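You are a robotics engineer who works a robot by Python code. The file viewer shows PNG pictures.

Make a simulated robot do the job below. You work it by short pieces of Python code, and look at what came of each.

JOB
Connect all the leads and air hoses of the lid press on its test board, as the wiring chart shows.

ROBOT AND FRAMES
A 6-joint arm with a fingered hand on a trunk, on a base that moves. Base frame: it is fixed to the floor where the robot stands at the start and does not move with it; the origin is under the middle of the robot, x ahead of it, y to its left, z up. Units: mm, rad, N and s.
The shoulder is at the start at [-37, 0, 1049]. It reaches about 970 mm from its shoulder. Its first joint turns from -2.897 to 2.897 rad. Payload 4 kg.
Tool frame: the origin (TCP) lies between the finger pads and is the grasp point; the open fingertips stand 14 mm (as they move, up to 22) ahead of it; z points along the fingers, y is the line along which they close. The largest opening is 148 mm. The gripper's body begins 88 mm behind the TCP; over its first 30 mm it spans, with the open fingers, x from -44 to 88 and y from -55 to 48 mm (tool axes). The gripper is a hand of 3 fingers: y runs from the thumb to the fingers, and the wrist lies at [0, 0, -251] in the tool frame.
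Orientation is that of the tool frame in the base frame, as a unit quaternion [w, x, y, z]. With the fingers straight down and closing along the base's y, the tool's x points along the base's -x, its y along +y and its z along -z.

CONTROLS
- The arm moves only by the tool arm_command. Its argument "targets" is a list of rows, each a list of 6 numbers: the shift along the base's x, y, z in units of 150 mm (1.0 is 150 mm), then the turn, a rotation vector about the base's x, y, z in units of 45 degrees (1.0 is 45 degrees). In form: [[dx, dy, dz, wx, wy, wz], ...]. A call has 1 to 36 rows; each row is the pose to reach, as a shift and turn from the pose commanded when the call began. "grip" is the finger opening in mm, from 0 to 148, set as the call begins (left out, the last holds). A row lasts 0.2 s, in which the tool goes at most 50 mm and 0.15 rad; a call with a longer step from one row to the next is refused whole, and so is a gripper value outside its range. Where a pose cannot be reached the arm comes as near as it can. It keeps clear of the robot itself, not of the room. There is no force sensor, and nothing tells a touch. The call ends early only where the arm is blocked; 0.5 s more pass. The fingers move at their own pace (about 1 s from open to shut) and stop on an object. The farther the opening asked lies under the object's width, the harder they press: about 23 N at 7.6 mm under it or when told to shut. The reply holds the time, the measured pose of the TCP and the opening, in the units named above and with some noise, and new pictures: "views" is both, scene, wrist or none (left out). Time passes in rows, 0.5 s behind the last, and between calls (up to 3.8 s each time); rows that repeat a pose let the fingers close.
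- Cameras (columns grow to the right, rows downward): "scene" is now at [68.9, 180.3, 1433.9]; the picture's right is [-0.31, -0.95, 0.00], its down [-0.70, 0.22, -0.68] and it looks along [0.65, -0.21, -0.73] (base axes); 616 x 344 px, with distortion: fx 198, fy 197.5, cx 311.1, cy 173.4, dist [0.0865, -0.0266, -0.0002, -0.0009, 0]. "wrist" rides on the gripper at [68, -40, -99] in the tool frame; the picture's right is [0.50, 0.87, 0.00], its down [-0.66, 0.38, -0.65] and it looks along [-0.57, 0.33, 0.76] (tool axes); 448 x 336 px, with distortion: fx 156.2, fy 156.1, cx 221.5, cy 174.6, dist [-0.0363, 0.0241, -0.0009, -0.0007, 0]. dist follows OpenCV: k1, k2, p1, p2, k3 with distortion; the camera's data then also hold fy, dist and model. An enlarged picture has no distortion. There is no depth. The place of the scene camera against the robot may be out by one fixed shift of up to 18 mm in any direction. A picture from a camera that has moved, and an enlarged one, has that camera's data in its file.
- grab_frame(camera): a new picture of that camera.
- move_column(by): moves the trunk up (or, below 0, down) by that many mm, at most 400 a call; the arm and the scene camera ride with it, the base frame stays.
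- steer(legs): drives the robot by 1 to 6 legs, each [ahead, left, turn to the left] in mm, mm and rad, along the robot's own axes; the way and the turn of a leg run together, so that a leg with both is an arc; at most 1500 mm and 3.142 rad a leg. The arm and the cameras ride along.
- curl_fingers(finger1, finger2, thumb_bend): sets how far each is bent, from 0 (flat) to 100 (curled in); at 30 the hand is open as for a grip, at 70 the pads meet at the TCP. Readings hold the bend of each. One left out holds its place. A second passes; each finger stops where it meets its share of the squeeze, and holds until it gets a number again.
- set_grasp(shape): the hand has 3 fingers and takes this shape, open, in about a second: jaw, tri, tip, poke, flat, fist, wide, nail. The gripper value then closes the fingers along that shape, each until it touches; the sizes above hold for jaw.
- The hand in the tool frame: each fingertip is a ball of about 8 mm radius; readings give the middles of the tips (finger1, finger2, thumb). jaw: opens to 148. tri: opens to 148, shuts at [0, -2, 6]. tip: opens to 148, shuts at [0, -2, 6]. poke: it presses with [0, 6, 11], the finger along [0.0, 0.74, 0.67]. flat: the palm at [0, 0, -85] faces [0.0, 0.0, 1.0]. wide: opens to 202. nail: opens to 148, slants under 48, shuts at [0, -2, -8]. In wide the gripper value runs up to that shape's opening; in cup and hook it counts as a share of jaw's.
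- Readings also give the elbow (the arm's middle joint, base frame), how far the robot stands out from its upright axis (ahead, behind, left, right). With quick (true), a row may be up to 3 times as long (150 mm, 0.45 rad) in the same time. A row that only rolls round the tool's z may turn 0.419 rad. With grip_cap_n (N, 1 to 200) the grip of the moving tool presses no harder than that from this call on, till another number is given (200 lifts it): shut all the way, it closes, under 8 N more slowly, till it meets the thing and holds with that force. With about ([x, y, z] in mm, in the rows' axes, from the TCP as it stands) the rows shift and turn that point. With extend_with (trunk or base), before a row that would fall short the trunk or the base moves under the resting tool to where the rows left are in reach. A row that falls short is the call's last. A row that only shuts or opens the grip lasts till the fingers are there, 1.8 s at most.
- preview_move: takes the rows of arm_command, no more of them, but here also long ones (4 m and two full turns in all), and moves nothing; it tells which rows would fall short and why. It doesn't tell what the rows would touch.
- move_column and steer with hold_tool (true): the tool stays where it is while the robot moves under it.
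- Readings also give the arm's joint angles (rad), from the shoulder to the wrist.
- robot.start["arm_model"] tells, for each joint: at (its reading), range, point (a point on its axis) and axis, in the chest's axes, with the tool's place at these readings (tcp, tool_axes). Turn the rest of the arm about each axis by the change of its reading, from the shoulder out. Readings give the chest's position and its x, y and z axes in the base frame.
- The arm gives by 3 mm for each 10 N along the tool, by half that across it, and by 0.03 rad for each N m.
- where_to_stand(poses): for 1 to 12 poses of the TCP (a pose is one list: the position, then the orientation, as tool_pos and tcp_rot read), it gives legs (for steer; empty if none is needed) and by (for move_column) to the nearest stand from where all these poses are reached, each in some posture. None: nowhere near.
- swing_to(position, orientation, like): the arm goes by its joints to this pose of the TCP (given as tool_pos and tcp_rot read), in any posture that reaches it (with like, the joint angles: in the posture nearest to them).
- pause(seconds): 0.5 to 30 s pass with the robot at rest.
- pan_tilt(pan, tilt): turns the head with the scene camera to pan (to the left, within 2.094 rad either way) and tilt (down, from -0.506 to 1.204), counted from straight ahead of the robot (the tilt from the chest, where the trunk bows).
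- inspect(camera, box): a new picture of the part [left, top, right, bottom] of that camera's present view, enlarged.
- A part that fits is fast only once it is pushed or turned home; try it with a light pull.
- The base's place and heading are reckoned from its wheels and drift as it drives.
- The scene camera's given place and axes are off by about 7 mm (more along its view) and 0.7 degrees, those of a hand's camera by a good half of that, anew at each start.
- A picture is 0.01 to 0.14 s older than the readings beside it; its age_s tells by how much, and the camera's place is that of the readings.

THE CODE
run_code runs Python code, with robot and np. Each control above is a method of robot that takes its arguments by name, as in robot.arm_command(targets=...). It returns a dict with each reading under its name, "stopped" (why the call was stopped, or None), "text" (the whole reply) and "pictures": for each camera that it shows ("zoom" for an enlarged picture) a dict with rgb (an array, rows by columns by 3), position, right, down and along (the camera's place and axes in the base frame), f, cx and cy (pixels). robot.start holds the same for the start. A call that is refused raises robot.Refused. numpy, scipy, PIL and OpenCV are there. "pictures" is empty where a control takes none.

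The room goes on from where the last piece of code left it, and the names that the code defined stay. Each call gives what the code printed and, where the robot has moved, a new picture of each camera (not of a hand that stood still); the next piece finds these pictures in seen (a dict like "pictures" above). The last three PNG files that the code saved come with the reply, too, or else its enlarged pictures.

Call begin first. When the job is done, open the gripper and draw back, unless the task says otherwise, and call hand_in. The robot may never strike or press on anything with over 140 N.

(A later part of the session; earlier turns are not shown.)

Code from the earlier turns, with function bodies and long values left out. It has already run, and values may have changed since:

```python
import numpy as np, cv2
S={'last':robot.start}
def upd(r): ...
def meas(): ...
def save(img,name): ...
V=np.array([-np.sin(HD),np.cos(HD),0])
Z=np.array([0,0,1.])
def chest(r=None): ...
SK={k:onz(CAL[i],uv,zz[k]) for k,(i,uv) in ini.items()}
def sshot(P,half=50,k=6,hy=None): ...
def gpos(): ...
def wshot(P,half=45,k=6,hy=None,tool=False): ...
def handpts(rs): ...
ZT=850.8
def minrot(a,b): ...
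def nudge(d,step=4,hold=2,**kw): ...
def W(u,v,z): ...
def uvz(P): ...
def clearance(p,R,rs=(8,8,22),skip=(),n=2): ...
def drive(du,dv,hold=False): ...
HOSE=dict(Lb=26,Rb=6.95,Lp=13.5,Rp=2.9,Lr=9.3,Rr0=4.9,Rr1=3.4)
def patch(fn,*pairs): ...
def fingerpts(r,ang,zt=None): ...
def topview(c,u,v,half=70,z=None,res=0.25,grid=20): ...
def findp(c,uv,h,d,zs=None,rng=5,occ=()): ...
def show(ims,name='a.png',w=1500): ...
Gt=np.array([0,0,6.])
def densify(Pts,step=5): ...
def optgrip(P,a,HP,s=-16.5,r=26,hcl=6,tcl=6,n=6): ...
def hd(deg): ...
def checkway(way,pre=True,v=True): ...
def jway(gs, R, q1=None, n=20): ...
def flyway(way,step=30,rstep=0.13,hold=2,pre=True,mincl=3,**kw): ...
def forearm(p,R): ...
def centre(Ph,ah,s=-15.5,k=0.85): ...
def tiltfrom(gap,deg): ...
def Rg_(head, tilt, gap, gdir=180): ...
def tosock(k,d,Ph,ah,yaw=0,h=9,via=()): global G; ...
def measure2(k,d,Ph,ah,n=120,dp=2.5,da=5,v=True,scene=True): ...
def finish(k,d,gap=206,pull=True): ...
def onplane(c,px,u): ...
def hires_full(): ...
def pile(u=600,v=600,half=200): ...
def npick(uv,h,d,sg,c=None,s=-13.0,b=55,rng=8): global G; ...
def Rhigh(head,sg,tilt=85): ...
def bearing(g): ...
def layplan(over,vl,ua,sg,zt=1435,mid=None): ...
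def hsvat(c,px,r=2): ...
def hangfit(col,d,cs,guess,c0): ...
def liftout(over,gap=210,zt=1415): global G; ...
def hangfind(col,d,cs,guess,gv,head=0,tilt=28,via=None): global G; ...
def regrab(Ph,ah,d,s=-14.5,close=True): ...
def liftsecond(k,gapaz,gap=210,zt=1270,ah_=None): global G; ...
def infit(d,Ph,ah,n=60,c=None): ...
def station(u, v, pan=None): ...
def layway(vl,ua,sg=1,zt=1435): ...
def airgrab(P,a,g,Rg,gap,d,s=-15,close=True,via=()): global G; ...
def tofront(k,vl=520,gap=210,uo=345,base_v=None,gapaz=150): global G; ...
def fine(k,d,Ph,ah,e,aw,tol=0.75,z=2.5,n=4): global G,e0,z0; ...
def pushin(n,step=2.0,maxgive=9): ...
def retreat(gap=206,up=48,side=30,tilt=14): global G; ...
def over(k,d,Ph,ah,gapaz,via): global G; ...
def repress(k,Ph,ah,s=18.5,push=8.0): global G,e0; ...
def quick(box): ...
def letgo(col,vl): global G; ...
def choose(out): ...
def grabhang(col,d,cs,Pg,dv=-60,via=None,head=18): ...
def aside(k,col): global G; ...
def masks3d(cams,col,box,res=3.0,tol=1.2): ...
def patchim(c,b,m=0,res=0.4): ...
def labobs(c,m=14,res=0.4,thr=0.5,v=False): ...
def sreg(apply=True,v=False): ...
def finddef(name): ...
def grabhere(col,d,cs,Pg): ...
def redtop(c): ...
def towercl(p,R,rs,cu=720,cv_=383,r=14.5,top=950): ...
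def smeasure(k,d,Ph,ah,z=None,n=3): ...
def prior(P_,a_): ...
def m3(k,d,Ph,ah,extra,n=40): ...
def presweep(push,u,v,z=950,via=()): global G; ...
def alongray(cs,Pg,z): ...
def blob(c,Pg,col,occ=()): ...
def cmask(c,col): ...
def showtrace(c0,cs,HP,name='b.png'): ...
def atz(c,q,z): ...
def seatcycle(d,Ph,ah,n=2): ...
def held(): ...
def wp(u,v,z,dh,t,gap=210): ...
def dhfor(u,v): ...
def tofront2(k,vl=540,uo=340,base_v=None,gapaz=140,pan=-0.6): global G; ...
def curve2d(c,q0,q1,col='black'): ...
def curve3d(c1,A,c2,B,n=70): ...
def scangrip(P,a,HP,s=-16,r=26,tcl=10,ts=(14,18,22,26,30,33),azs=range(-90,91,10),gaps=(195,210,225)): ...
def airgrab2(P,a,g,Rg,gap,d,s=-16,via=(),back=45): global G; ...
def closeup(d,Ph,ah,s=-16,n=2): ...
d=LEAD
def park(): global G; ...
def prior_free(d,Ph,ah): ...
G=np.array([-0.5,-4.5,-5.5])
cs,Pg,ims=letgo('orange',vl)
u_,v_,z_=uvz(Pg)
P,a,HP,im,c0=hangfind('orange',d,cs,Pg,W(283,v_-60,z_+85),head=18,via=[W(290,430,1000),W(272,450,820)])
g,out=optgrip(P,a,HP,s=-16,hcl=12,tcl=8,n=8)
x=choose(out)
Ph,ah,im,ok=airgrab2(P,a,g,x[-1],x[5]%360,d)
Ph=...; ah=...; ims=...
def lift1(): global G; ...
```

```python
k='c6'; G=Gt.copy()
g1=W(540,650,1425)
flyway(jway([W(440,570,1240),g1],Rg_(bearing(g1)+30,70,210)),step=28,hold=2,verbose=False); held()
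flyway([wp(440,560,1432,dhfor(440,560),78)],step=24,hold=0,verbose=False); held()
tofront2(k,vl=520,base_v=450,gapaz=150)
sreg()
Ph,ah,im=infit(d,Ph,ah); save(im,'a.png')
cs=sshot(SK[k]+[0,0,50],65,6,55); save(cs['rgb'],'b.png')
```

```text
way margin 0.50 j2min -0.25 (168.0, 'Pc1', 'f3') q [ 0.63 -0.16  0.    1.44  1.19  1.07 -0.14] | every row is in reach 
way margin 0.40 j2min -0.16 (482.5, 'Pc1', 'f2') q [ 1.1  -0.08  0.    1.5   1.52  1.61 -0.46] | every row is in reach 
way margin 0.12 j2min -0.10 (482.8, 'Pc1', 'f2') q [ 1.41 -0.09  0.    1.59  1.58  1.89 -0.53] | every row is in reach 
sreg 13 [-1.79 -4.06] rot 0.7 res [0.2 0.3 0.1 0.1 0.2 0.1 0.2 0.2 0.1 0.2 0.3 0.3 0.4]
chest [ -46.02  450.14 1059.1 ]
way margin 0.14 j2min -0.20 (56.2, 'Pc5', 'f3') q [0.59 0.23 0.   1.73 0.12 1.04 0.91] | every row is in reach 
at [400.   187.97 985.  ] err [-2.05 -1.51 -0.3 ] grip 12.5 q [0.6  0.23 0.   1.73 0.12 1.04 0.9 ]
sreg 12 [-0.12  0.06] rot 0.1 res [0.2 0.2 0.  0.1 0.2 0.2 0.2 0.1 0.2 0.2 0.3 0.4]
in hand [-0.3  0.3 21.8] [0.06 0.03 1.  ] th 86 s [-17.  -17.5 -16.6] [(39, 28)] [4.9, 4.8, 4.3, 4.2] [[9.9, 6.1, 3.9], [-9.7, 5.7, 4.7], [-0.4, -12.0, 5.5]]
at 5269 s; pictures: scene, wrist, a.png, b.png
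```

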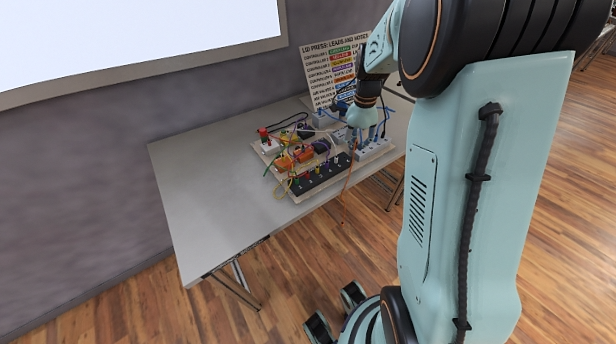

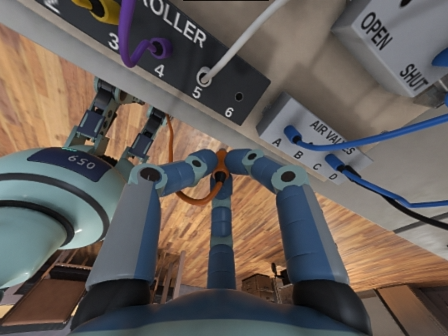

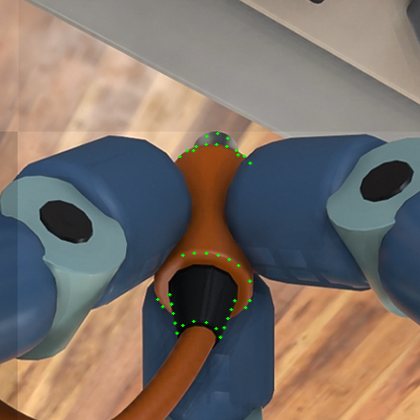

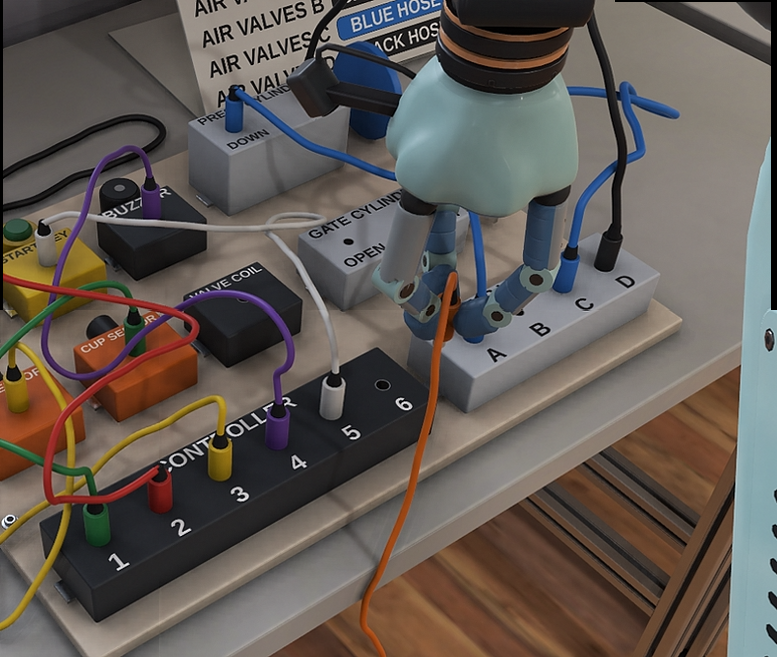

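```python
G=Gt.copy(); R1=Rg_(0,0,210,184); R1=minrot(R1@ah,-Z)@R1
flyway(jway([W(385,186,990)],R1,n=8),step=20,hold=0,verbose=False); held()
for i in range(3):
    dv=185-uvz(chest()[0])[1]
    if abs(dv)>15: drive(0,dv,hold=True)
upd(robot.pan_tilt(pan=-0.2,tilt=0.85)); sreg(); held()
G=Ph+d['Lp']*ah; Ri=minrot(S['R']@ah,-Z)@S['R']; T=np.array(S['last']['fingertips']); print('seat clearance',clearance(SK[k]-Ri@Ph,Ri,np.hypot(T[:,0],T[:,1]),n=3))
flyway([(W(400,184,935),Ri),(SK[k]+[0,0,16]-3*V,Ri),(SK[k]+[0,0,9],Ri)],step=10,hold=3); held()
Ph,ah,e,aw,im=measure2(k,d,Ph,ah,n=70); save(im,'a.png')
cs=sshot(SK[k]+[0,0,50],65,6,55); save(cs['rgb'],'b.png')
```

```text
way margin 0.84 j2min 0.23 (57.2, 'Pc5', 'f3') q [0.59 0.23 0.   1.71 0.06 1.1  0.35] | every row is in reach 
None ['robot x, y, heading: [65.9, 165.8, -0.234]']
chest [ -48.74  182.11 1057.8 ] tool [385.84 185.58 995.6 ]
sreg 9 [ 2.01 -4.47] rot 1.6 res [0.1 0.1 0.1 0.1 0.1 0.  0.1 0.1 0.6]
seat clearance [(5.5, 'Pc5', 'f3'), (6.8, 'ctrl', 'f1'), (33.1, 'PA', 'f2')]
way margin 0.61 j2min 0.07 (13.1, 'Pc5', 'f3') q [-0.02  0.24  0.    1.83 -0.02  0.96  0.98] | every row is in reach 
at [439.65 187.97 908.35] err [ 1.69 -2.14 -1.78] grip 12.8 q [-0.01  0.25  0.    1.83 -0.01  0.95  0.98]
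TIP [ 5.49 -2.46  9.7 ] axis [ 0.    0.01 -1.  ] [(38, 28), (30, 18)] sc [7.4, 6.6, 6.4, 5.7] alt tips [[5.6, -3.1, 9.3], [5.4, -3.4, 8.0]] s -15.6
at 5286 s; pictures: scene, wrist, a.png, b.png
```

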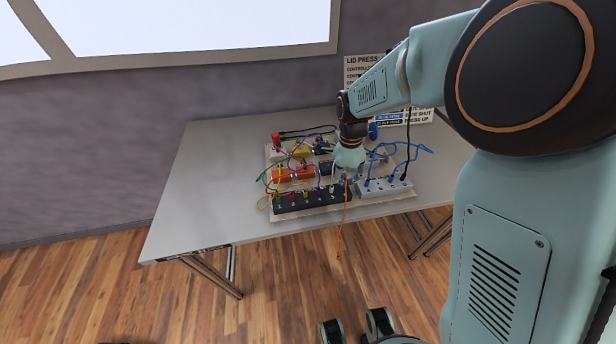

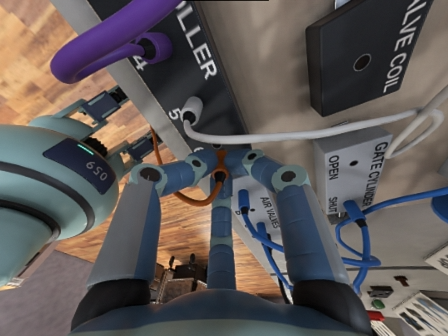

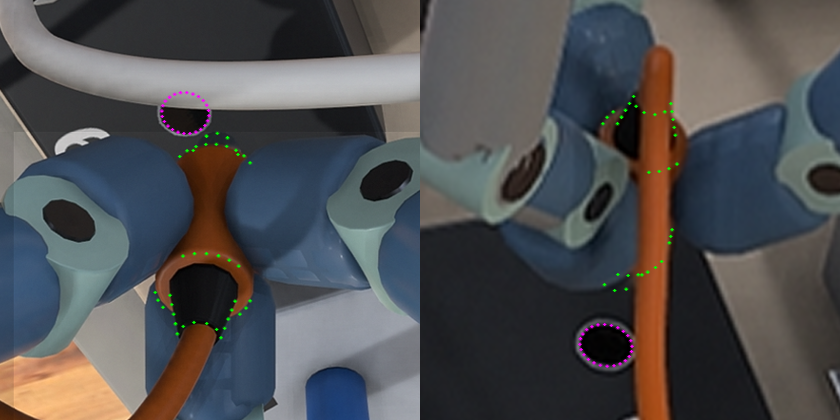

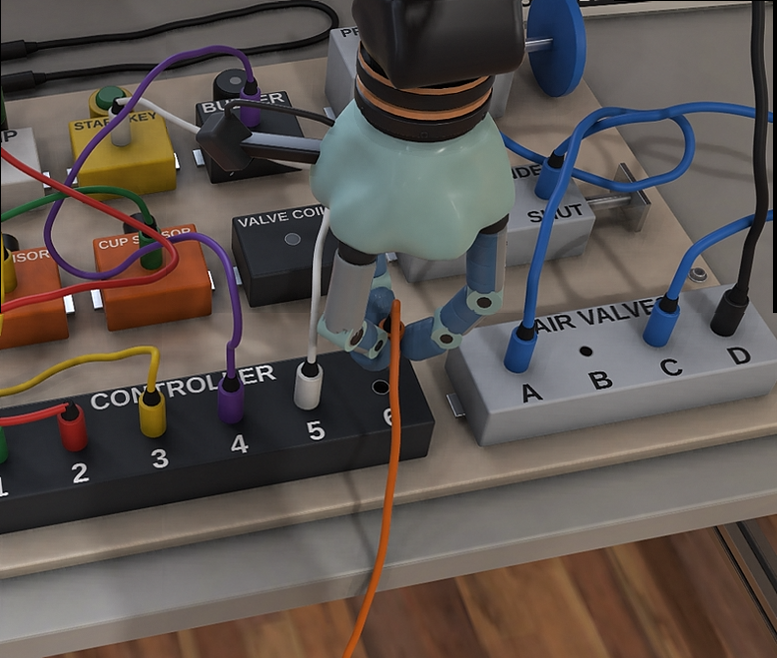

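```python
Ph,ah,e,aw,im=fine(k,d,Ph,ah,e,aw,z=2.5,n=4); save(im,'a.png')
```

```text
tip [0.2 0.9 2.9] axis [-0.01  0.01] | tip [-0.5 -0.5  2.7] axis [0.01 0.01] |
at 5290 s; pictures: scene, wrist, a.png
```

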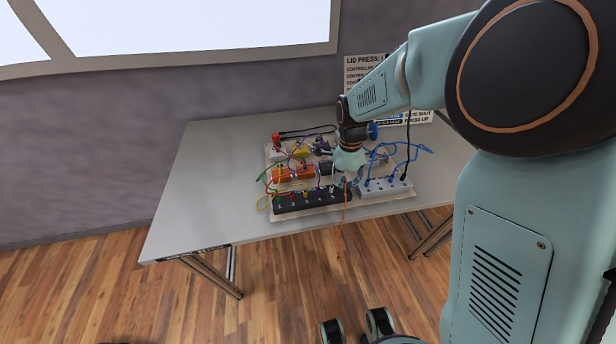

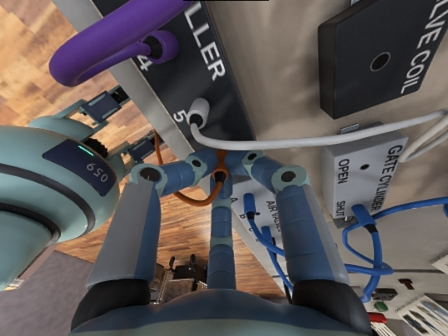

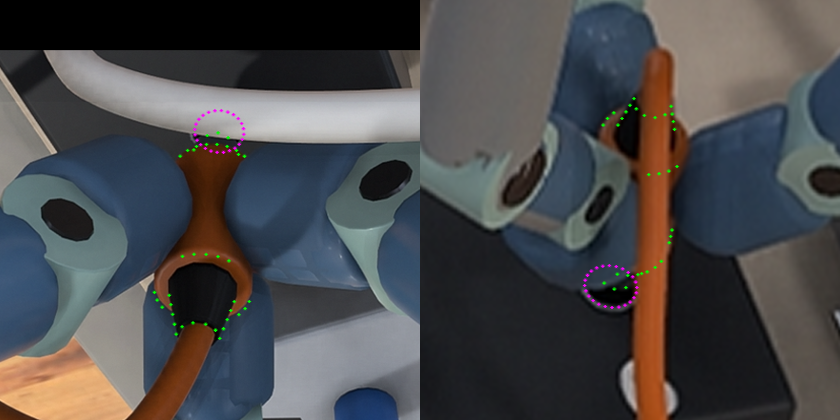

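```python
nudge(0.6*V,hold=2); e0=meas()[0]-S['p']
ok=pushin(13,2.0,7.5)
c=sshot(SK[k]+[0,0,18],42,6,26); save(c['rgb'],'a.png')
```

```text
depth/give -0.6/0.1 1.2/0.3 3.3/0.2 5.5/0.0 5.8/1.7 6.2/3.3 5.6/5.9 9.9/3.6 10.6/4.9 10.9/6.6 10.8/8.7 side [ 0.1 -0.2] [[8.8, 4.9, 3.8], [-9.9, 4.5, 4.3], [-0.4, -12.0, 5.5]]
at 5303 s; pictures: scene, wrist, a.png
```

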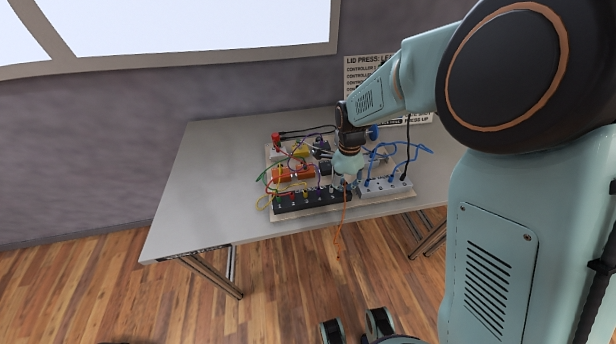

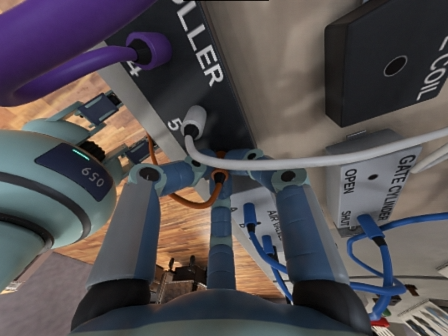

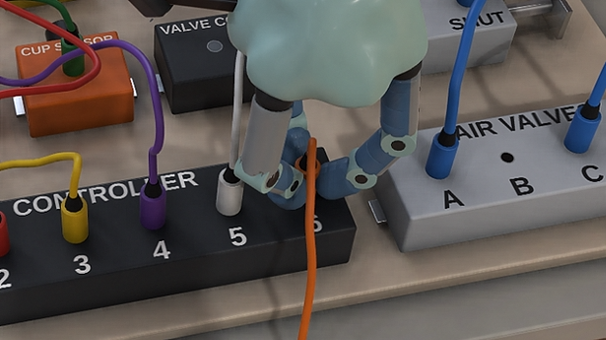

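```python
repress(k,Ph,ah,s=18,push=6)
im=finish(k,d,gap=210); save(im,'a.png')
G=Gt.copy(); nudge([0,0,70],step=30,hold=0)
station(-46,480,-0.6)
def aside(k,col):
    global G
    v_=uvz(SK[k])[1]; G=Gt.copy(); flyway(jway([W(340,v_-60,1100),W(295,v_-160,1060)],Rg_(bearing(W(295,v_-160,0))+10,18,210,120)),step=35,hold=2,verbose=False)
    sreg(); cs=sshot(W(355,v_+15,620),50,6,62); b=blob(cs,W(355,v_+15,500),col); Pg=onplane(cs,b[0],355); print(b,uvz(Pg))
    return cs,Pg
cs,Pg=aside(k,'orange'); save(cs['rgb'],'b.png'); print(uvz(alongray(cs,Pg,450)))
```

```text
repress [[11.2, 6.1, 3.9], [-9.5, 5.4, 5.0], [-0.5, -13.2, 4.9]] -0.8/2.8 -0.6/4.6 0.9/5.1 1.3/6.7
relaxed 0.8 pulled 1.7 pressed -0.8 [[11.2, 6.1, 3.9], [-9.3, 4.1, 4.6], [0.5, -12.0, 5.5]]
way margin 0.65 j2min 0.15 (-2.9, 'Pc6', 'f1') q [-0.02  0.15  0.    1.88 -0.    0.93  0.98] | 
way margin 0.78 j2min 0.14 (51.1, 'Pc5', 'f3') q [-0.02  0.15  0.    1.69 -0.    1.13  0.98] | 
seat c6 shoulder over top 0.8 [(73, 59)] ['B', 'coil', array([ 0.5, -0.7,  0.3])]
sreg 13 [-4.37  6.24] rot 0.8 res [0.2 0.2 0.  0.1 0.1 0.1 0.1 0.1 0.1 0.2 0.3 0.2 0.5]
chest [ -41.92  484.74 1058.8 ]
way margin 0.70 j2min -0.02 (150.5, 'Pc1', 'f2') q [1.09 0.19 0.   1.69 0.31 0.89 1.67] | every row is in reach 
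sreg 13 [ 0.06 -0.04] rot 0.0 res [0.2 0.2 0.1 0.1 0.1 0.1 0.  0.1 0.1 0.2 0.3 0.2 0.4]
(array([84.89, 36.06]), np.float64(17.573612603366684)) [ 355.    425.28 1097.8 ]
[917.21  15.22 450.  ]
at 5340 s; pictures: scene, wrist, a.png, b.png
```

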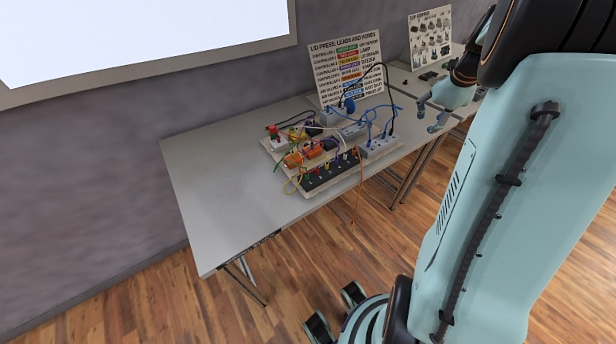

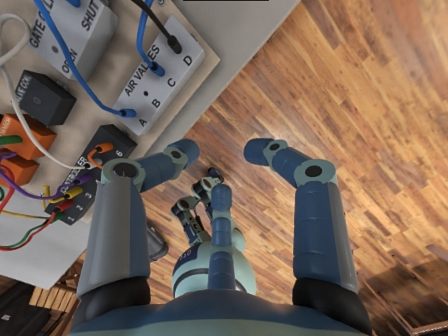

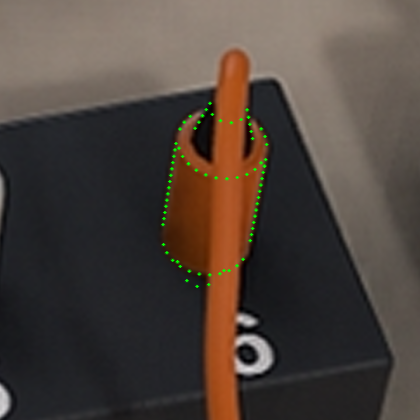

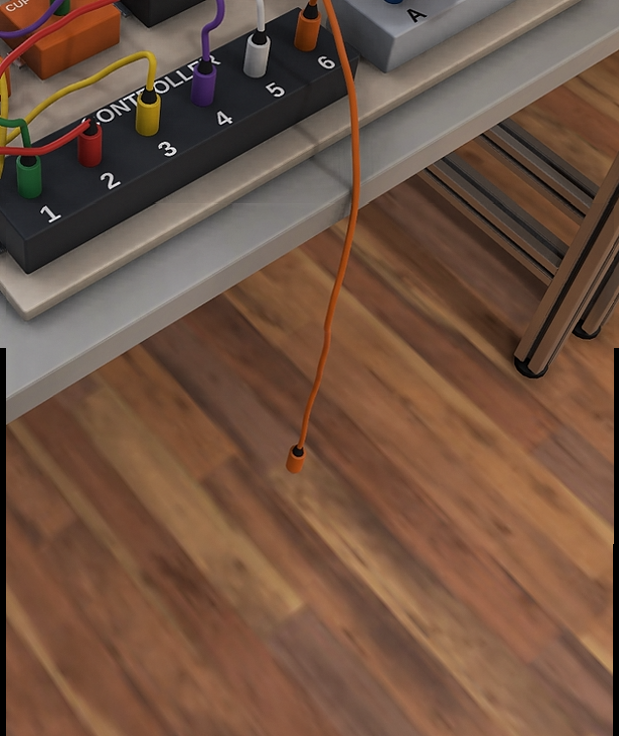

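```python
patch(blob,("if col=='black':","if col in ('black','orange'):"))
Pg=atz(cs,(296,461),468); print(uvz(Pg)); u_,v_,z_=uvz(Pg)
P,a,HP,im,c0=hangfind('orange',d,cs,Pg,W(283,v_-70,z_+85),head=18); save(im,'a.png'); showtrace(c0,cs,HP)
```

```text
[351.54 193.12 468.  ]
way margin 0.54 j2min 0.19 (58.0, 'table', 'f3') q [1.05 1.21 0.   1.77 1.63 0.63 1.3 ] | every row is in reach 
rough [345.88 204.32 484.03] [0.53, 0.53] [6.5, 6.1]
blobs [6.6, 6.0] [345.75 204.4  484.1 ] [0.42, 0.42]
air [344.98 202.7  476.5 ] [-0.   -0.01 -1.  ] pitch 90 [1.17, 1.17] [(75, 65), (71, 42)]
[346. 204. 526.] 3.1 | [346. 204. 540.] 2.5 | [347. 205. 554.] 2.6 | [347. 205. 568.] 2.9 | [347. 207. 582.] 2.9 | [347. 206. 596.] 3.0 | [347. 205. 610.] 2.9 | [346. 206. 624.] 2.9 | [344. 209. 638.] 2.6 | [342. 213. 651.] 2.9 | [342. 214. 665.] 3.4 | [340. 217. 679.] -4.3 | [337. 221. 692.] -4.3 | [335. 226. 705.] -4.4 | [330. 232. 716.] -4.4 | [325. 241. 726.] -4.4 |
at 5345 s; pictures: scene, wrist, a.png, b.png
```

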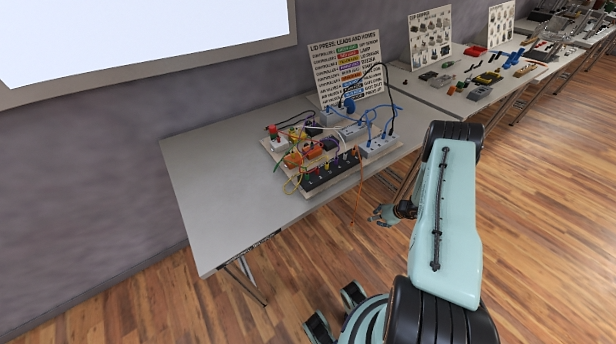

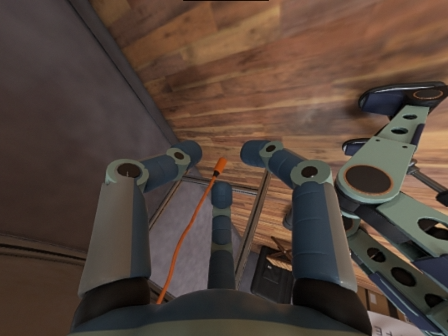

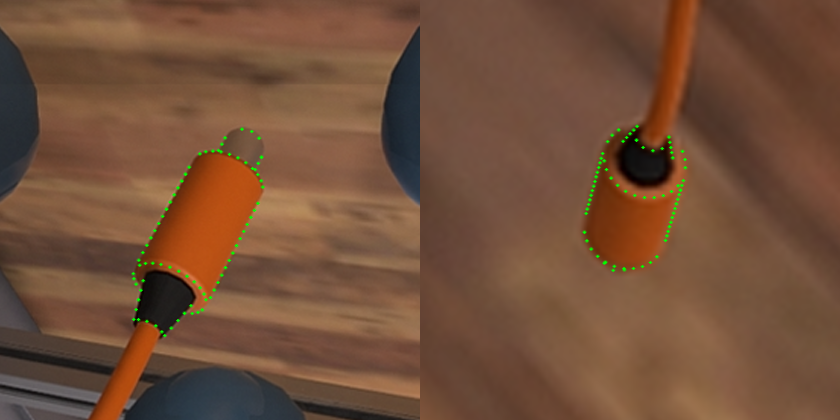

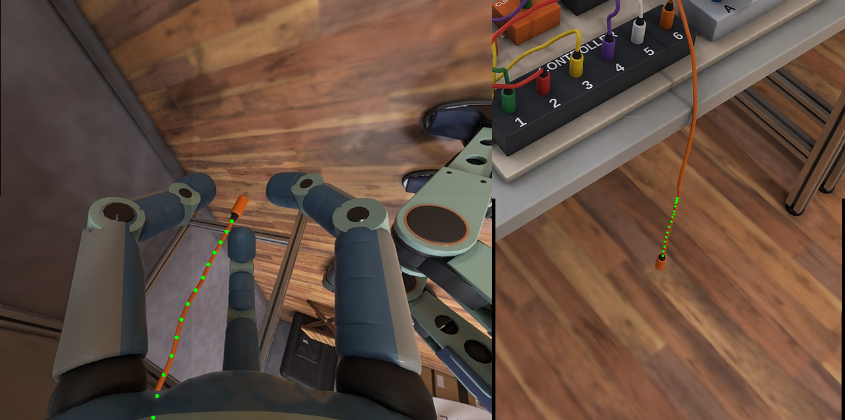

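```python
HP=np.vstack([HP[:12],[W(343,210,720),W(345,205,800)]])
g,out=optgrip(P,a,HP,s=-16,hcl=12,tcl=8,n=8); x=choose(out); print('take',x[:6])
Ph,ah,im,ok=airgrab2(P,a,g,x[-1],x[5]%360,d); ims=[im]; print(ok); assert ok
Ph,ah,i2=closeup(d,Ph,ah,n=3); ims+=i2; show(ims)
liftsecond('c6',150,zt=1230); held()
k='coil'; sreg()
cs=sshot(SK[k]+[0,0,50],60,6,50); save(cs['rgb'],'b.png'); cw=wshot(SK[k]+[0,0,50],110,4,100); save(cw['rgb'],'c.png')
```

```text
take (26, np.int64(340), -135, 14.7, (90.1, 'table', 'wrist'), -158)
way margin 0.69 j2min 1.22 (128.2, 'table', 'wrist') q [0.88 1.37 0.   1.72 1.94 0.6  1.14] | every row is in reach 
one [ 5.5  3.5 21.2] [0.43 0.16 0.89] th 62 at tips: s -17.2 [-1.9  0.7] [(76, 67)] sc 7.4
True
[[10.5, 6.1, 3.3], [-11.1, 5.8, 5.1], [0.4, -12.4, 5.0]]
in hand [ 2.3  1.5 19.7] [0.18 0.1  0.98] th 78 s [-14.1 -16.3 -16.1] [(37, 33)] [4.5, 3.8, 3.7, 2.9] [[10.5, 6.1, 3.3], [-11.1, 5.8, 5.1], [0.4, -12.4, 5.0]]
in hand [ 1.5  1.3 20.1] [0.13 0.06 0.99] th 82 s [-14.8 -16.2 -16.7] [(31, 29)] [4.2, 3.6, 3.5, 2.6] [[9.7, 6.0, 3.8], [-10.0, 5.8, 5.0], [-0.1, -10.1, 4.2]]
in hand [ 1.1  1.2 20.4] [0.11 0.06 0.99] th 83 s [-14.  -16.5 -15.7] [(31, 29)] [4.5, 3.8, 3.3, 2.4] [[10.7, 6.2, 5.0], [-9.2, 5.6, 4.6], [0.4, -10.6, 5.4]]
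[5.57 6.48 4.7 ]
way margin 0.43 j2min 0.86 (82.4, 'table', 'body') q [0.98 0.86 0.   2.13 1.69 0.58 1.31] | every row is in reach 
way margin 0.35 j2min -0.17 (44.1, 'table', 'f3') q [ 0.83 -0.17  0.    2.02  0.21  0.88  2.33] | every row is in reach 
way margin 0.55 j2min -0.21 (178.4, 'Pc6', 'f3') q [ 0.64 -0.2   0.    1.7   0.2   0.89  0.88] | every row is in reach 
at [ 430.    223.98 1230.  ] err [ 1.57 -1.12 -1.42] grip 11.8 q [ 0.65 -0.19  0.    1.7   0.2   0.89  0.88]
sreg 13 [-0.04 -0.09] rot -0.1 res [0.2 0.2 0.1 0.  0.1 0.2 0.  0.1 0.1 0.2 0.4 0.2 0.4]
at 5370 s; pictures: scene, wrist, a.png, b.png, c.png
```

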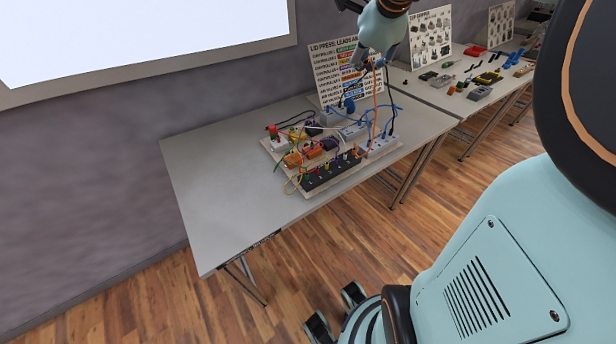

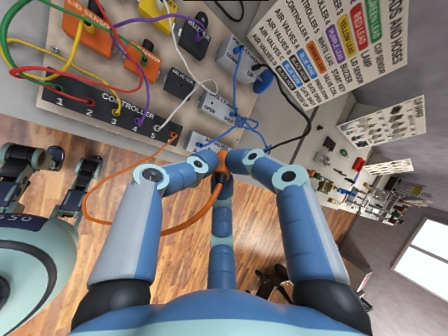

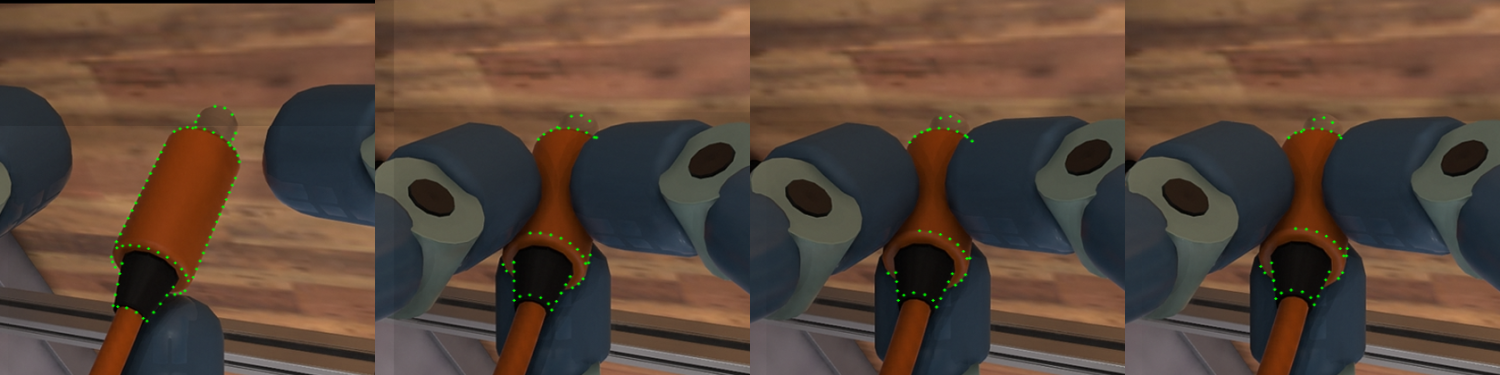

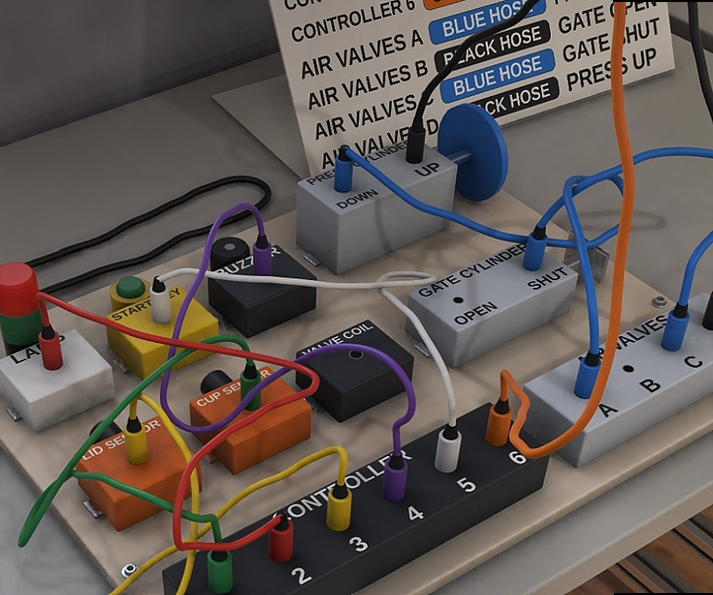

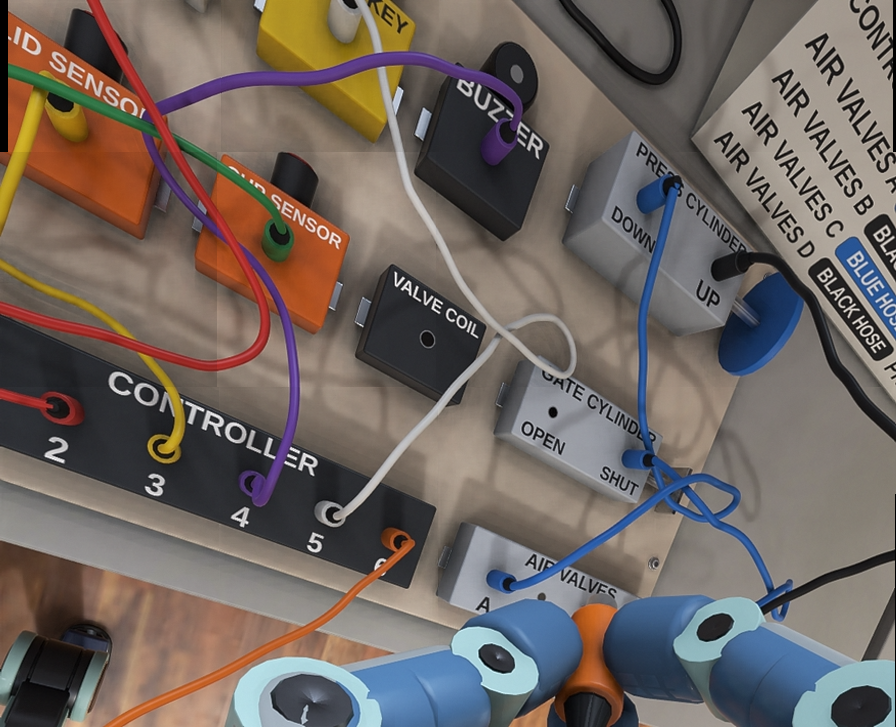

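```python
def poly(P_,n=200):
    P_=np.array(P_,float); L=np.r_[0,np.cumsum(np.linalg.norm(np.diff(P_,axis=0),axis=1))]; t=np.linspace(0,L[-1],n); return np.c_[np.interp(t,L,P_[:,0]),np.interp(t,L,P_[:,1])]
WH1=curve3d(cs,poly([(452,425),(450,400),(444,365),(430,328),(410,305),(385,290),(383,281),(395,274),(420,273),(437,278)]),cw,poly([(340,516),(365,488),(400,445),(450,392),(500,335),(535,317),(558,320),(572,340),(574,362)]),n=30)
WH2=curve3d(cs,poly([(437,278),(415,286),(380,287),(300,281),(250,275),(200,270),(172,272),(162,281)]),cw,poly([(574,362),(560,376),(530,360),(500,335),(470,298),(450,260),(410,195),(392,130),(382,60),(362,5)]),n=30)
PU=curve3d(cs,poly([(397,455),(397,428),(412,410),(405,378),(380,355),(340,348),(300,360),(260,392),(225,420),(195,430),(168,415)]),cw,poly([(258,500),(272,478),(292,430),(293,370),(275,295),(245,255),(205,215),(165,175),(150,120)]),n=30)
for n_,C_ in (('w1',WH1),('w2',WH2),('pu',PU)): print(n_,[uvz(x).round(0).astype(int).tolist() for x in C_[::2]])
print(uvz(SK[k]))
Ph,ah,im=infit(d,Ph,ah); T=np.array(S['last']['fingertips'])
def cordcl(p,R_,rs,C_):
    H=handpts(rs); C=np.array([h[0] for h in H]); Rr=np.array([h[1] for h in H]); Q=(densify(C_)-p)@R_; dd=np.linalg.norm(Q[:,None]-C[None],axis=2)-Rr[None]-2.5; return round(float(dd.min())),H[np.unravel_index(dd.argmin(),dd.shape)[1]][2]
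for ga in range(90,241,10):
    R1=Rg_(0,0,210,ga); Ri=minrot(R1@ah,-Z)@R1; rs=np.hypot(T[:,0],T[:,1])
    print(ga,[min(cordcl(SK[k]+[0,0,h]-Ri@Ph,Ri,rs,C_) for h in (0,20,45,70)) for C_ in (WH1,WH2,PU)],clearance(SK[k]-Ri@Ph,Ri,rs,n=2))
```

```text
w1 [[441, 226, 930], [452, 220, 931], [455, 221, 942], [459, 221, 953], [464, 220, 960], [470, 220, 967], [479, 218, 972], [494, 211, 969], [513, 201, 961], [539, 188, 948], [572, 172, 928], [606, 146, 907], [617, 123, 896], [612, 110, 894], [601, 104, 896]]
w2 [[601, 101, 893], [580, 136, 914], [579, 153, 920], [579, 172, 928], [582, 186, 933], [587, 201, 938], [594, 213, 940], [599, 226, 944], [604, 238, 947], [612, 248, 949], [624, 256, 947], [635, 263, 945], [650, 269, 940], [663, 278, 937], [674, 286, 930]]
pu [[435, 271, 935], [445, 267, 944], [443, 265, 961], [444, 268, 980], [457, 267, 984], [475, 267, 983], [494, 271, 975], [509, 277, 967], [522, 283, 955], [534, 290, 939], [543, 300, 924], [550, 308, 911], [557, 319, 897], [563, 335, 894], [571, 346, 900]]
[563.88 204.63 894.34]
in hand [ 0.6  1.3 21.5] [0.14 0.03 0.99] th 82 s [-16.  -18.  -16.3] [(37, 32)] [5.2, 3.4, 3.3, 3.2] [[10.2, 6.0, 3.9], [-9.2, 5.6, 4.6], [0.4, -10.6, 5.4]]
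90 [(-7, 'f1'), (-9, 'f3'), (49, 'f2')] [(5.7, 'coil', 'f1'), (36.8, 'board', 'f1')]
100 [(-6, 'f1'), (-7, 'f3'), (54, 'f2')] [(5.7, 'coil', 'f1'), (36.8, 'board', 'f1')]
110 [(-3, 'f1'), (-7, 'f1'), (59, 'f2')] [(5.7, 'coil', 'f1'), (36.8, 'board', 'f1')]
120 [(-7, 'f2'), (-6, 'f1'), (65, 'f2')] [(5.7, 'coil', 'f1'), (36.8, 'board', 'f1')]
130 [(-8, 'f2'), (-6, 'f1'), (60, 'f3')] [(5.7, 'coil', 'f1'), (36.8, 'board', 'f1')]
140 [(-11, 'f2'), (-7, 'f1'), (53, 'f3')] [(5.7, 'coil', 'f1'), (36.8, 'board', 'f1')]
150 [(-8, 'f2'), (-8, 'f1'), (45, 'f3')] [(5.7, 'coil', 'f1'), (36.3, 'Pcup', 'f3')]
160 [(-9, 'f2'), (-9, 'f1'), (39, 'f3')] [(5.7, 'coil', 'f1'), (35.7, 'Pcup', 'f3')]
170 [(-10, 'f2'), (-9, 'f1'), (35, 'f3')] [(5.7, 'coil', 'f1'), (36.2, 'Pcup', 'f3')]
180 [(-10, 'f2'), (-8, 'f1'), (32, 'f3')] [(5.7, 'coil', 'f1'), (36.8, 'board', 'f1')]
190 [(-8, 'f2'), (-6, 'f1'), (31, 'f3')] [(5.7, 'coil', 'f1'), (36.8, 'board', 'f1')]
200 [(-5, 'f2'), (-6, 'f1'), (33, 'f3')] [(5.7, 'coil', 'f1'), (36.8, 'board', 'f1')]
210 [(-3, 'f2'), (-9, 'f1'), (36, 'f3')] [(5.7, 'coil', 'f1'), (36.8, 'board', 'f1')]
220 [(0, 'f2'), (-8, 'f1'), (40, 'f3')] [(5.7, 'coil', 'f1'), (36.8, 'board', 'f1')]
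230 [(3, 'f2'), (-1, 'f2'), (35, 'cam')] [(5.7, 'coil', 'f1'), (36.8, 'board', 'f1')]
240 [(1, 'f3'), (-3, 'f2'), (26, 'cam')] [(5.7, 'coil', 'f1'), (33.3, 'Pcup', 'f1')]
at 5370 s; pictures: 8284_zoom.png, 8285_zoom.png, 8286_zoom.png
```

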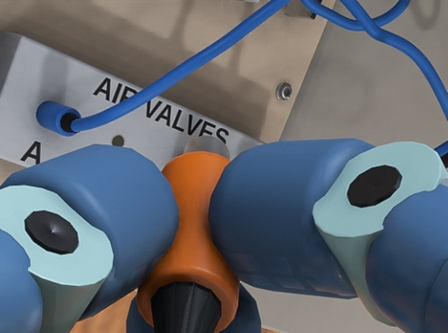

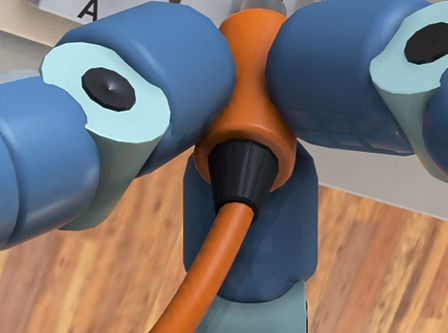

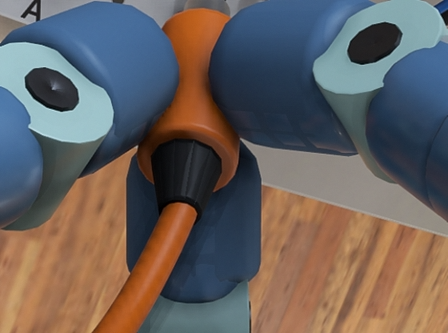

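```python
G=Gt.copy(); g=W(500,230,1200); flyway(jway([g],Rg_(bearing(g),30,210,135-bearing(g))),step=26,hold=0,verbose=False)
for i in range(3):
    c_=uvz(chest()[0]); dv=290-c_[1]; du=20-c_[0]
    if abs(dv)>15 or abs(du)>15: drive(du,dv,hold=True)
upd(robot.pan_tilt(pan=-0.3,tilt=0.85)); sreg(); held()
Ph,ah,im=infit(d,Ph,ah)
R1=Rg_(0,0,210,125); R1=minrot(R1@ah,-Z)@R1; G=Ph+d['Lp']*ah; o=hd(125)*38
flyway(jway([SK[k]+o+[0,0,130],SK[k]+o+[0,0,60]],R1),step=25,hold=0,verbose=False)
flyway([(SK[k]+o+[0,0,14],R1),(SK[k]+[0,0,12],R1),(SK[k]+[0,0,9],R1)],step=10,hold=3); held()
Ph,ah,e,aw,im=measure2(k,d,Ph,ah,n=70); save(im,'a.png')
cs=sshot(SK[k]+[0,0,50],60,6,50); save(cs['rgb'],'b.png')
```

```text
way margin 0.87 j2min -0.20 (256.5, 'Pc5', 'f2') q [ 0.53 -0.    0.    1.51  0.14  0.96  1.27] | every row is in reach 
None ['robot x, y, heading: [149.1, 253.6, -0.236]']
chest [  17.76  288.48 1058.3 ] tool [ 498.97  228.66 1204.8 ]
sreg 12 [ 4.15 -3.18] rot 2.3 res [0.1 0.2 0.1 0.1 0.1 0.1 0.2 0.1 0.2 0.3 0.4 0.5]
in hand [ 0.3  1.4 22. ] [0.14 0.02 0.99] th 82 s [-16.4 -18.5 -16.6] [(35, 34)] [5.0, 4.9, 3.2, 3.2] [[10.2, 6.0, 3.9], [-9.2, 5.6, 4.6], [0.4, -10.6, 5.4]]
way margin 0.75 j2min -0.29 (57.5, 'Pcup', 'f3') q [0.14 0.33 0.   1.55 0.09 1.22 1.82] | every row is in reach 
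way margin 0.84 j2min 0.35 (25.1, 'coil', 'f1') q [0.19 0.45 0.   1.5  0.09 1.15 1.76] | every row is in reach 
at [563.88 204.63 903.34] err [ 0.21 -0.57 -0.46] grip 11.8 q [0.19 0.46 0.   1.5  0.1  1.16 1.76]
TIP [ 3.83 -1.73 10.13] axis [-0.06  0.   -1.  ] [(34, 28), (32, 24)] sc [8.7, 8.6, 8.5, 6.8] alt tips [[3.6, -1.6, 10.2], [3.6, -1.4, 10.2]] s -16.0
at 5384 s; pictures: scene, wrist, a.png, b.png
```

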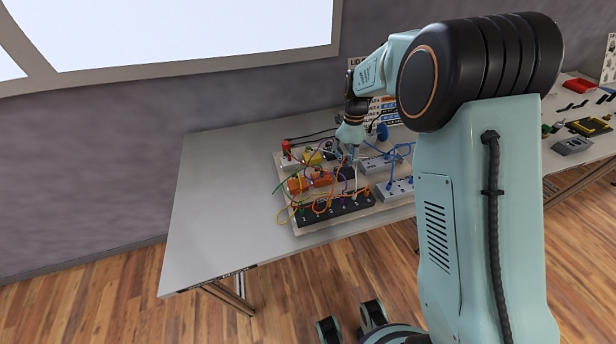

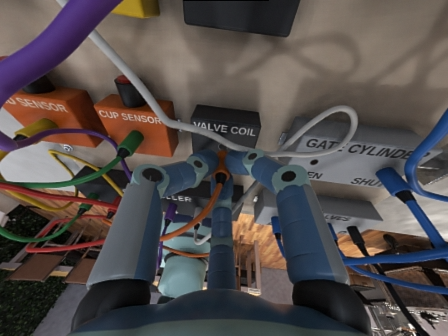

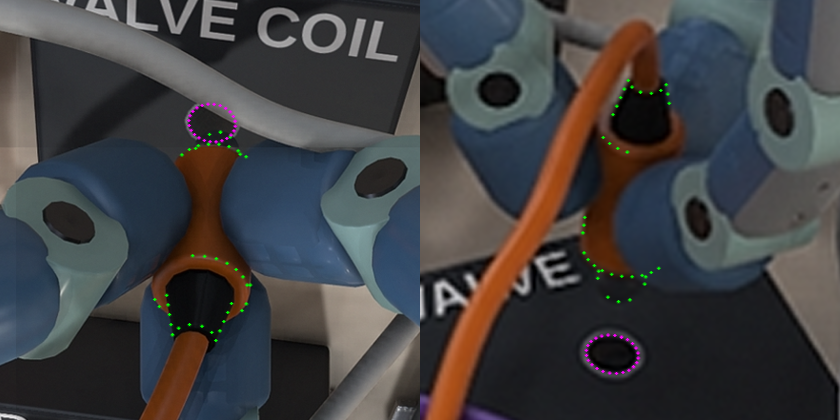

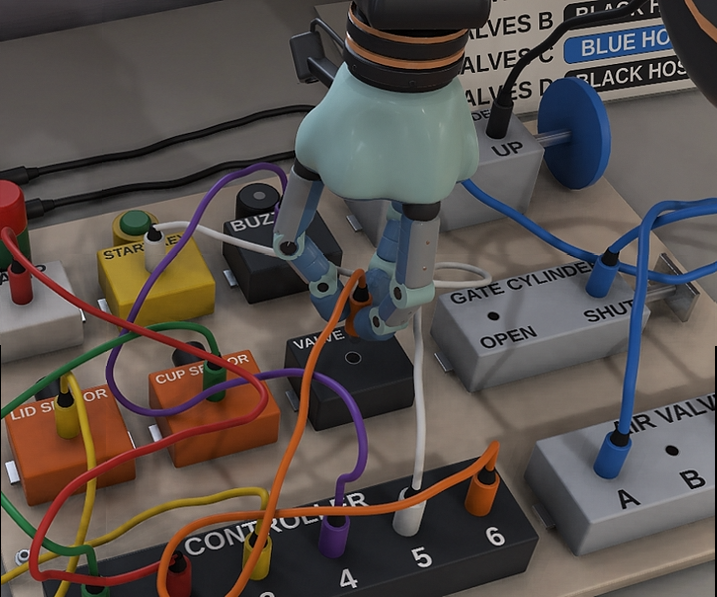

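```python
Ph,ah,e,aw,im=fine(k,d,Ph,ah,e,aw,z=2.5,n=4); save(im,'a.png')
```

```text
tip [ 0.3 -0.   3.4] axis [-0.02  0.01] |
at 5387 s; pictures: scene, wrist, a.png
```

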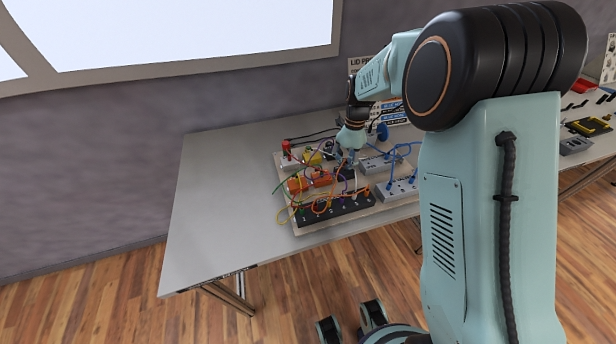

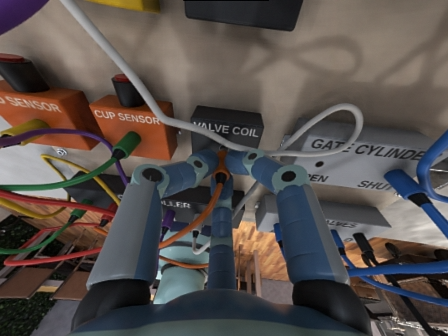

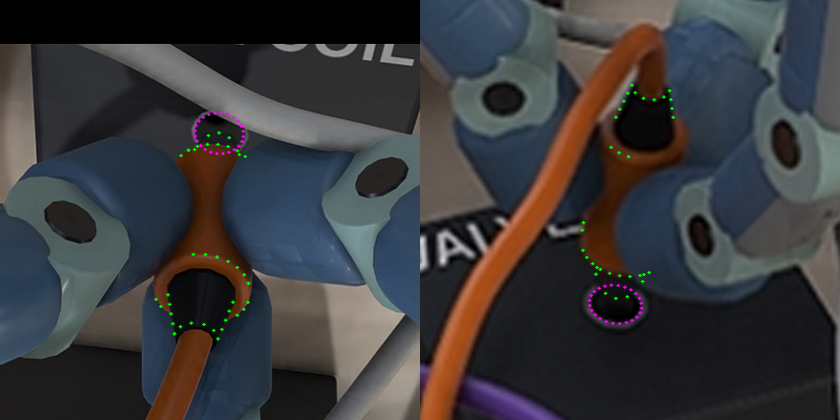

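```python
ok=pushin(13,2.0,7.5)
c=sshot(SK[k]+[0,0,18],42,6,26); save(c['rgb'],'a.png')
```

```text
depth/give -0.7/-0.7 2.4/-1.8 2.2/0.4 3.4/1.2 5.0/1.6 7.2/1.4 8.3/2.3 10.4/2.2 12.5/2.1 12.9/3.7 12.9/5.7 12.4/8.2 side [-0.5 -1.7] [[8.9, 6.3, 4.0], [-9.2, 5.6, 4.6], [0.4, -10.6, 5.4]]
at 5400 s; pictures: scene, wrist, a.png
```

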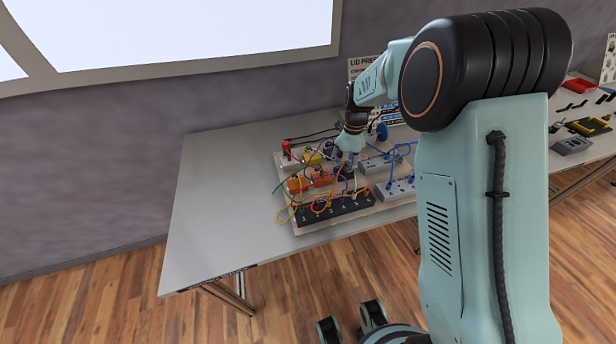

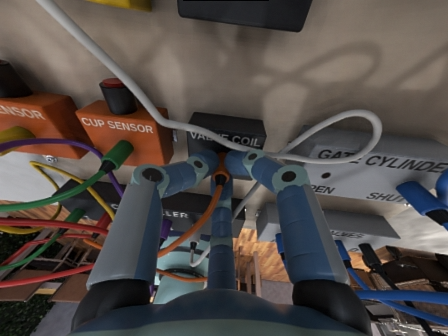

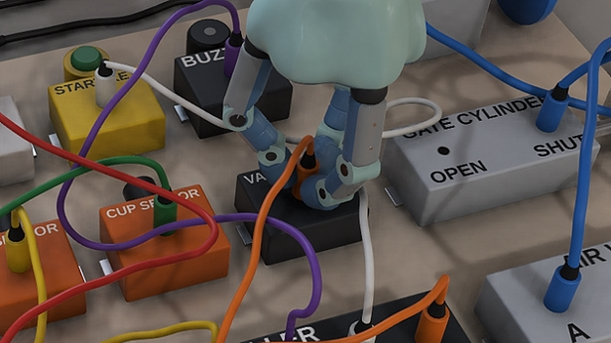

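```python
repress(k,Ph,ah,s=18,push=8)
im=finish(k,d,gap=210); save(im,'a.png')
cs=sshot(W(500,200,930),75,5,60); save(cs['rgb'],'b.png')
```

```text
repress [[10.7, 5.7, 5.4], [-11.0, 6.7, 6.5], [-0.5, -12.1, 5.3]] 0.5/1.5 0.8/3.2 -0.5/6.5 -0.2/8.2 0.8/9.2
relaxed 0.4 pulled 0.8 pressed -0.4 [[10.7, 5.7, 5.4], [-10.2, 7.7, 5.4], [0.1, -10.8, 6.3]]
way margin 0.90 j2min 0.32 (-0.7, 'Pcoil', 'f1') q [0.16 0.32 0.   1.64 0.03 1.01 1.81] | 
way margin 0.81 j2min 0.31 (50.5, 'Pcoil', 'f3') q [0.21 0.31 0.   1.46 0.04 1.19 1.77] | 
seat coil shoulder over top -0.3 [(73, 48)] ['open', array([ 0.2, -0.2,  0.3])]
at 5425 s; pictures: scene, wrist, a.png, b.png
```

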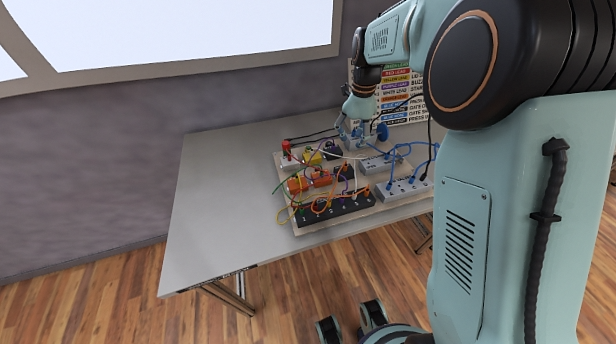

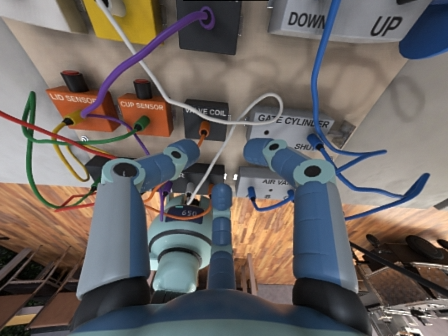

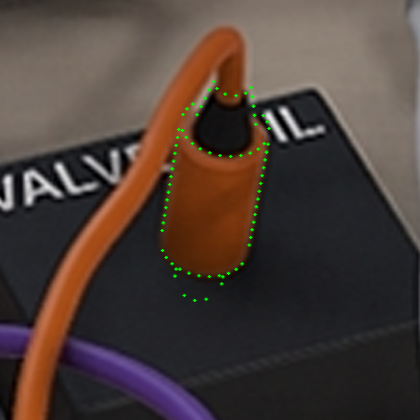

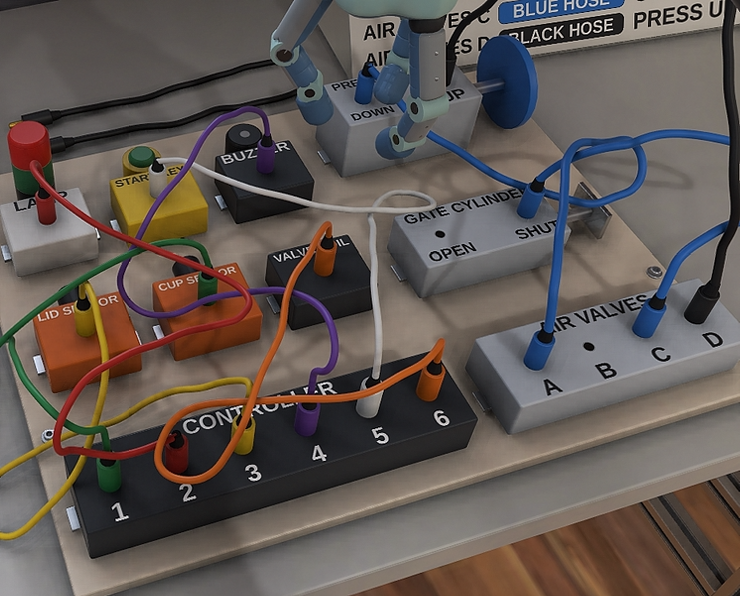

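```python
d=HOSE; G=Gt.copy(); g=W(560,260,1200)
flyway(jway([W(575,200,1100),g],Rg_(0,30,210,150)),step=30,hold=0,verbose=False)
station(188,290,-0.2)
c=sshot(W(830,330,ZT),50,6,35); save(topview(c,830,330,130,res=0.325,grid=20),'a.png')
Pa,aa=findp(c,(836,368),(0,1),d,rng=8)
T=np.array([[12,6.5,-8],[-12,6.5,-8],[0,-26,-5]]); print([ (np.round(p,0).tolist(),r_) for p,r_ in fingerpts(26,np.radians(270))])
```

```text
way margin 0.82 j2min -0.17 (85.5, 'Pcoil', 'f2') q [ 0.09 -0.17  0.    1.69  0.08  0.93  1.45] | every row is in reach 
sreg 11 [ 3.18 -1.53] rot -1.2 res [ 0.3  0.1  0.1  0.1  0.1 10.8  0.2  0.2  0.1  0.1  0.4]
chest [ 183.32  291.1  1058.6 ]
plug [839.92 370.67 857.55] [-0.04  1.   -0.  ] [(82, 60)] score 6.7
[([-0.0, -26.0, 6.0], 8), ([-0.0, -30.0, -1.0], 9.8), ([-0.0, -33.0, -8.0], 9.8), ([-0.0, -36.0, -14.0], 9.8), ([-0.0, -43.0, -24.0], 9.8), ([-0.0, -49.0, -33.0], 9.8), ([-0.0, -56.0, -43.0], 9.8), ([-0.0, -51.0, -55.0], 10), ([-0.0, -47.0, -68.0], 10), ([-0.0, -42.0, -80.0], 10), ([-0.0, -37.0, -92.0], 10)]
at 5431 s; pictures: scene, wrist, a.png
```

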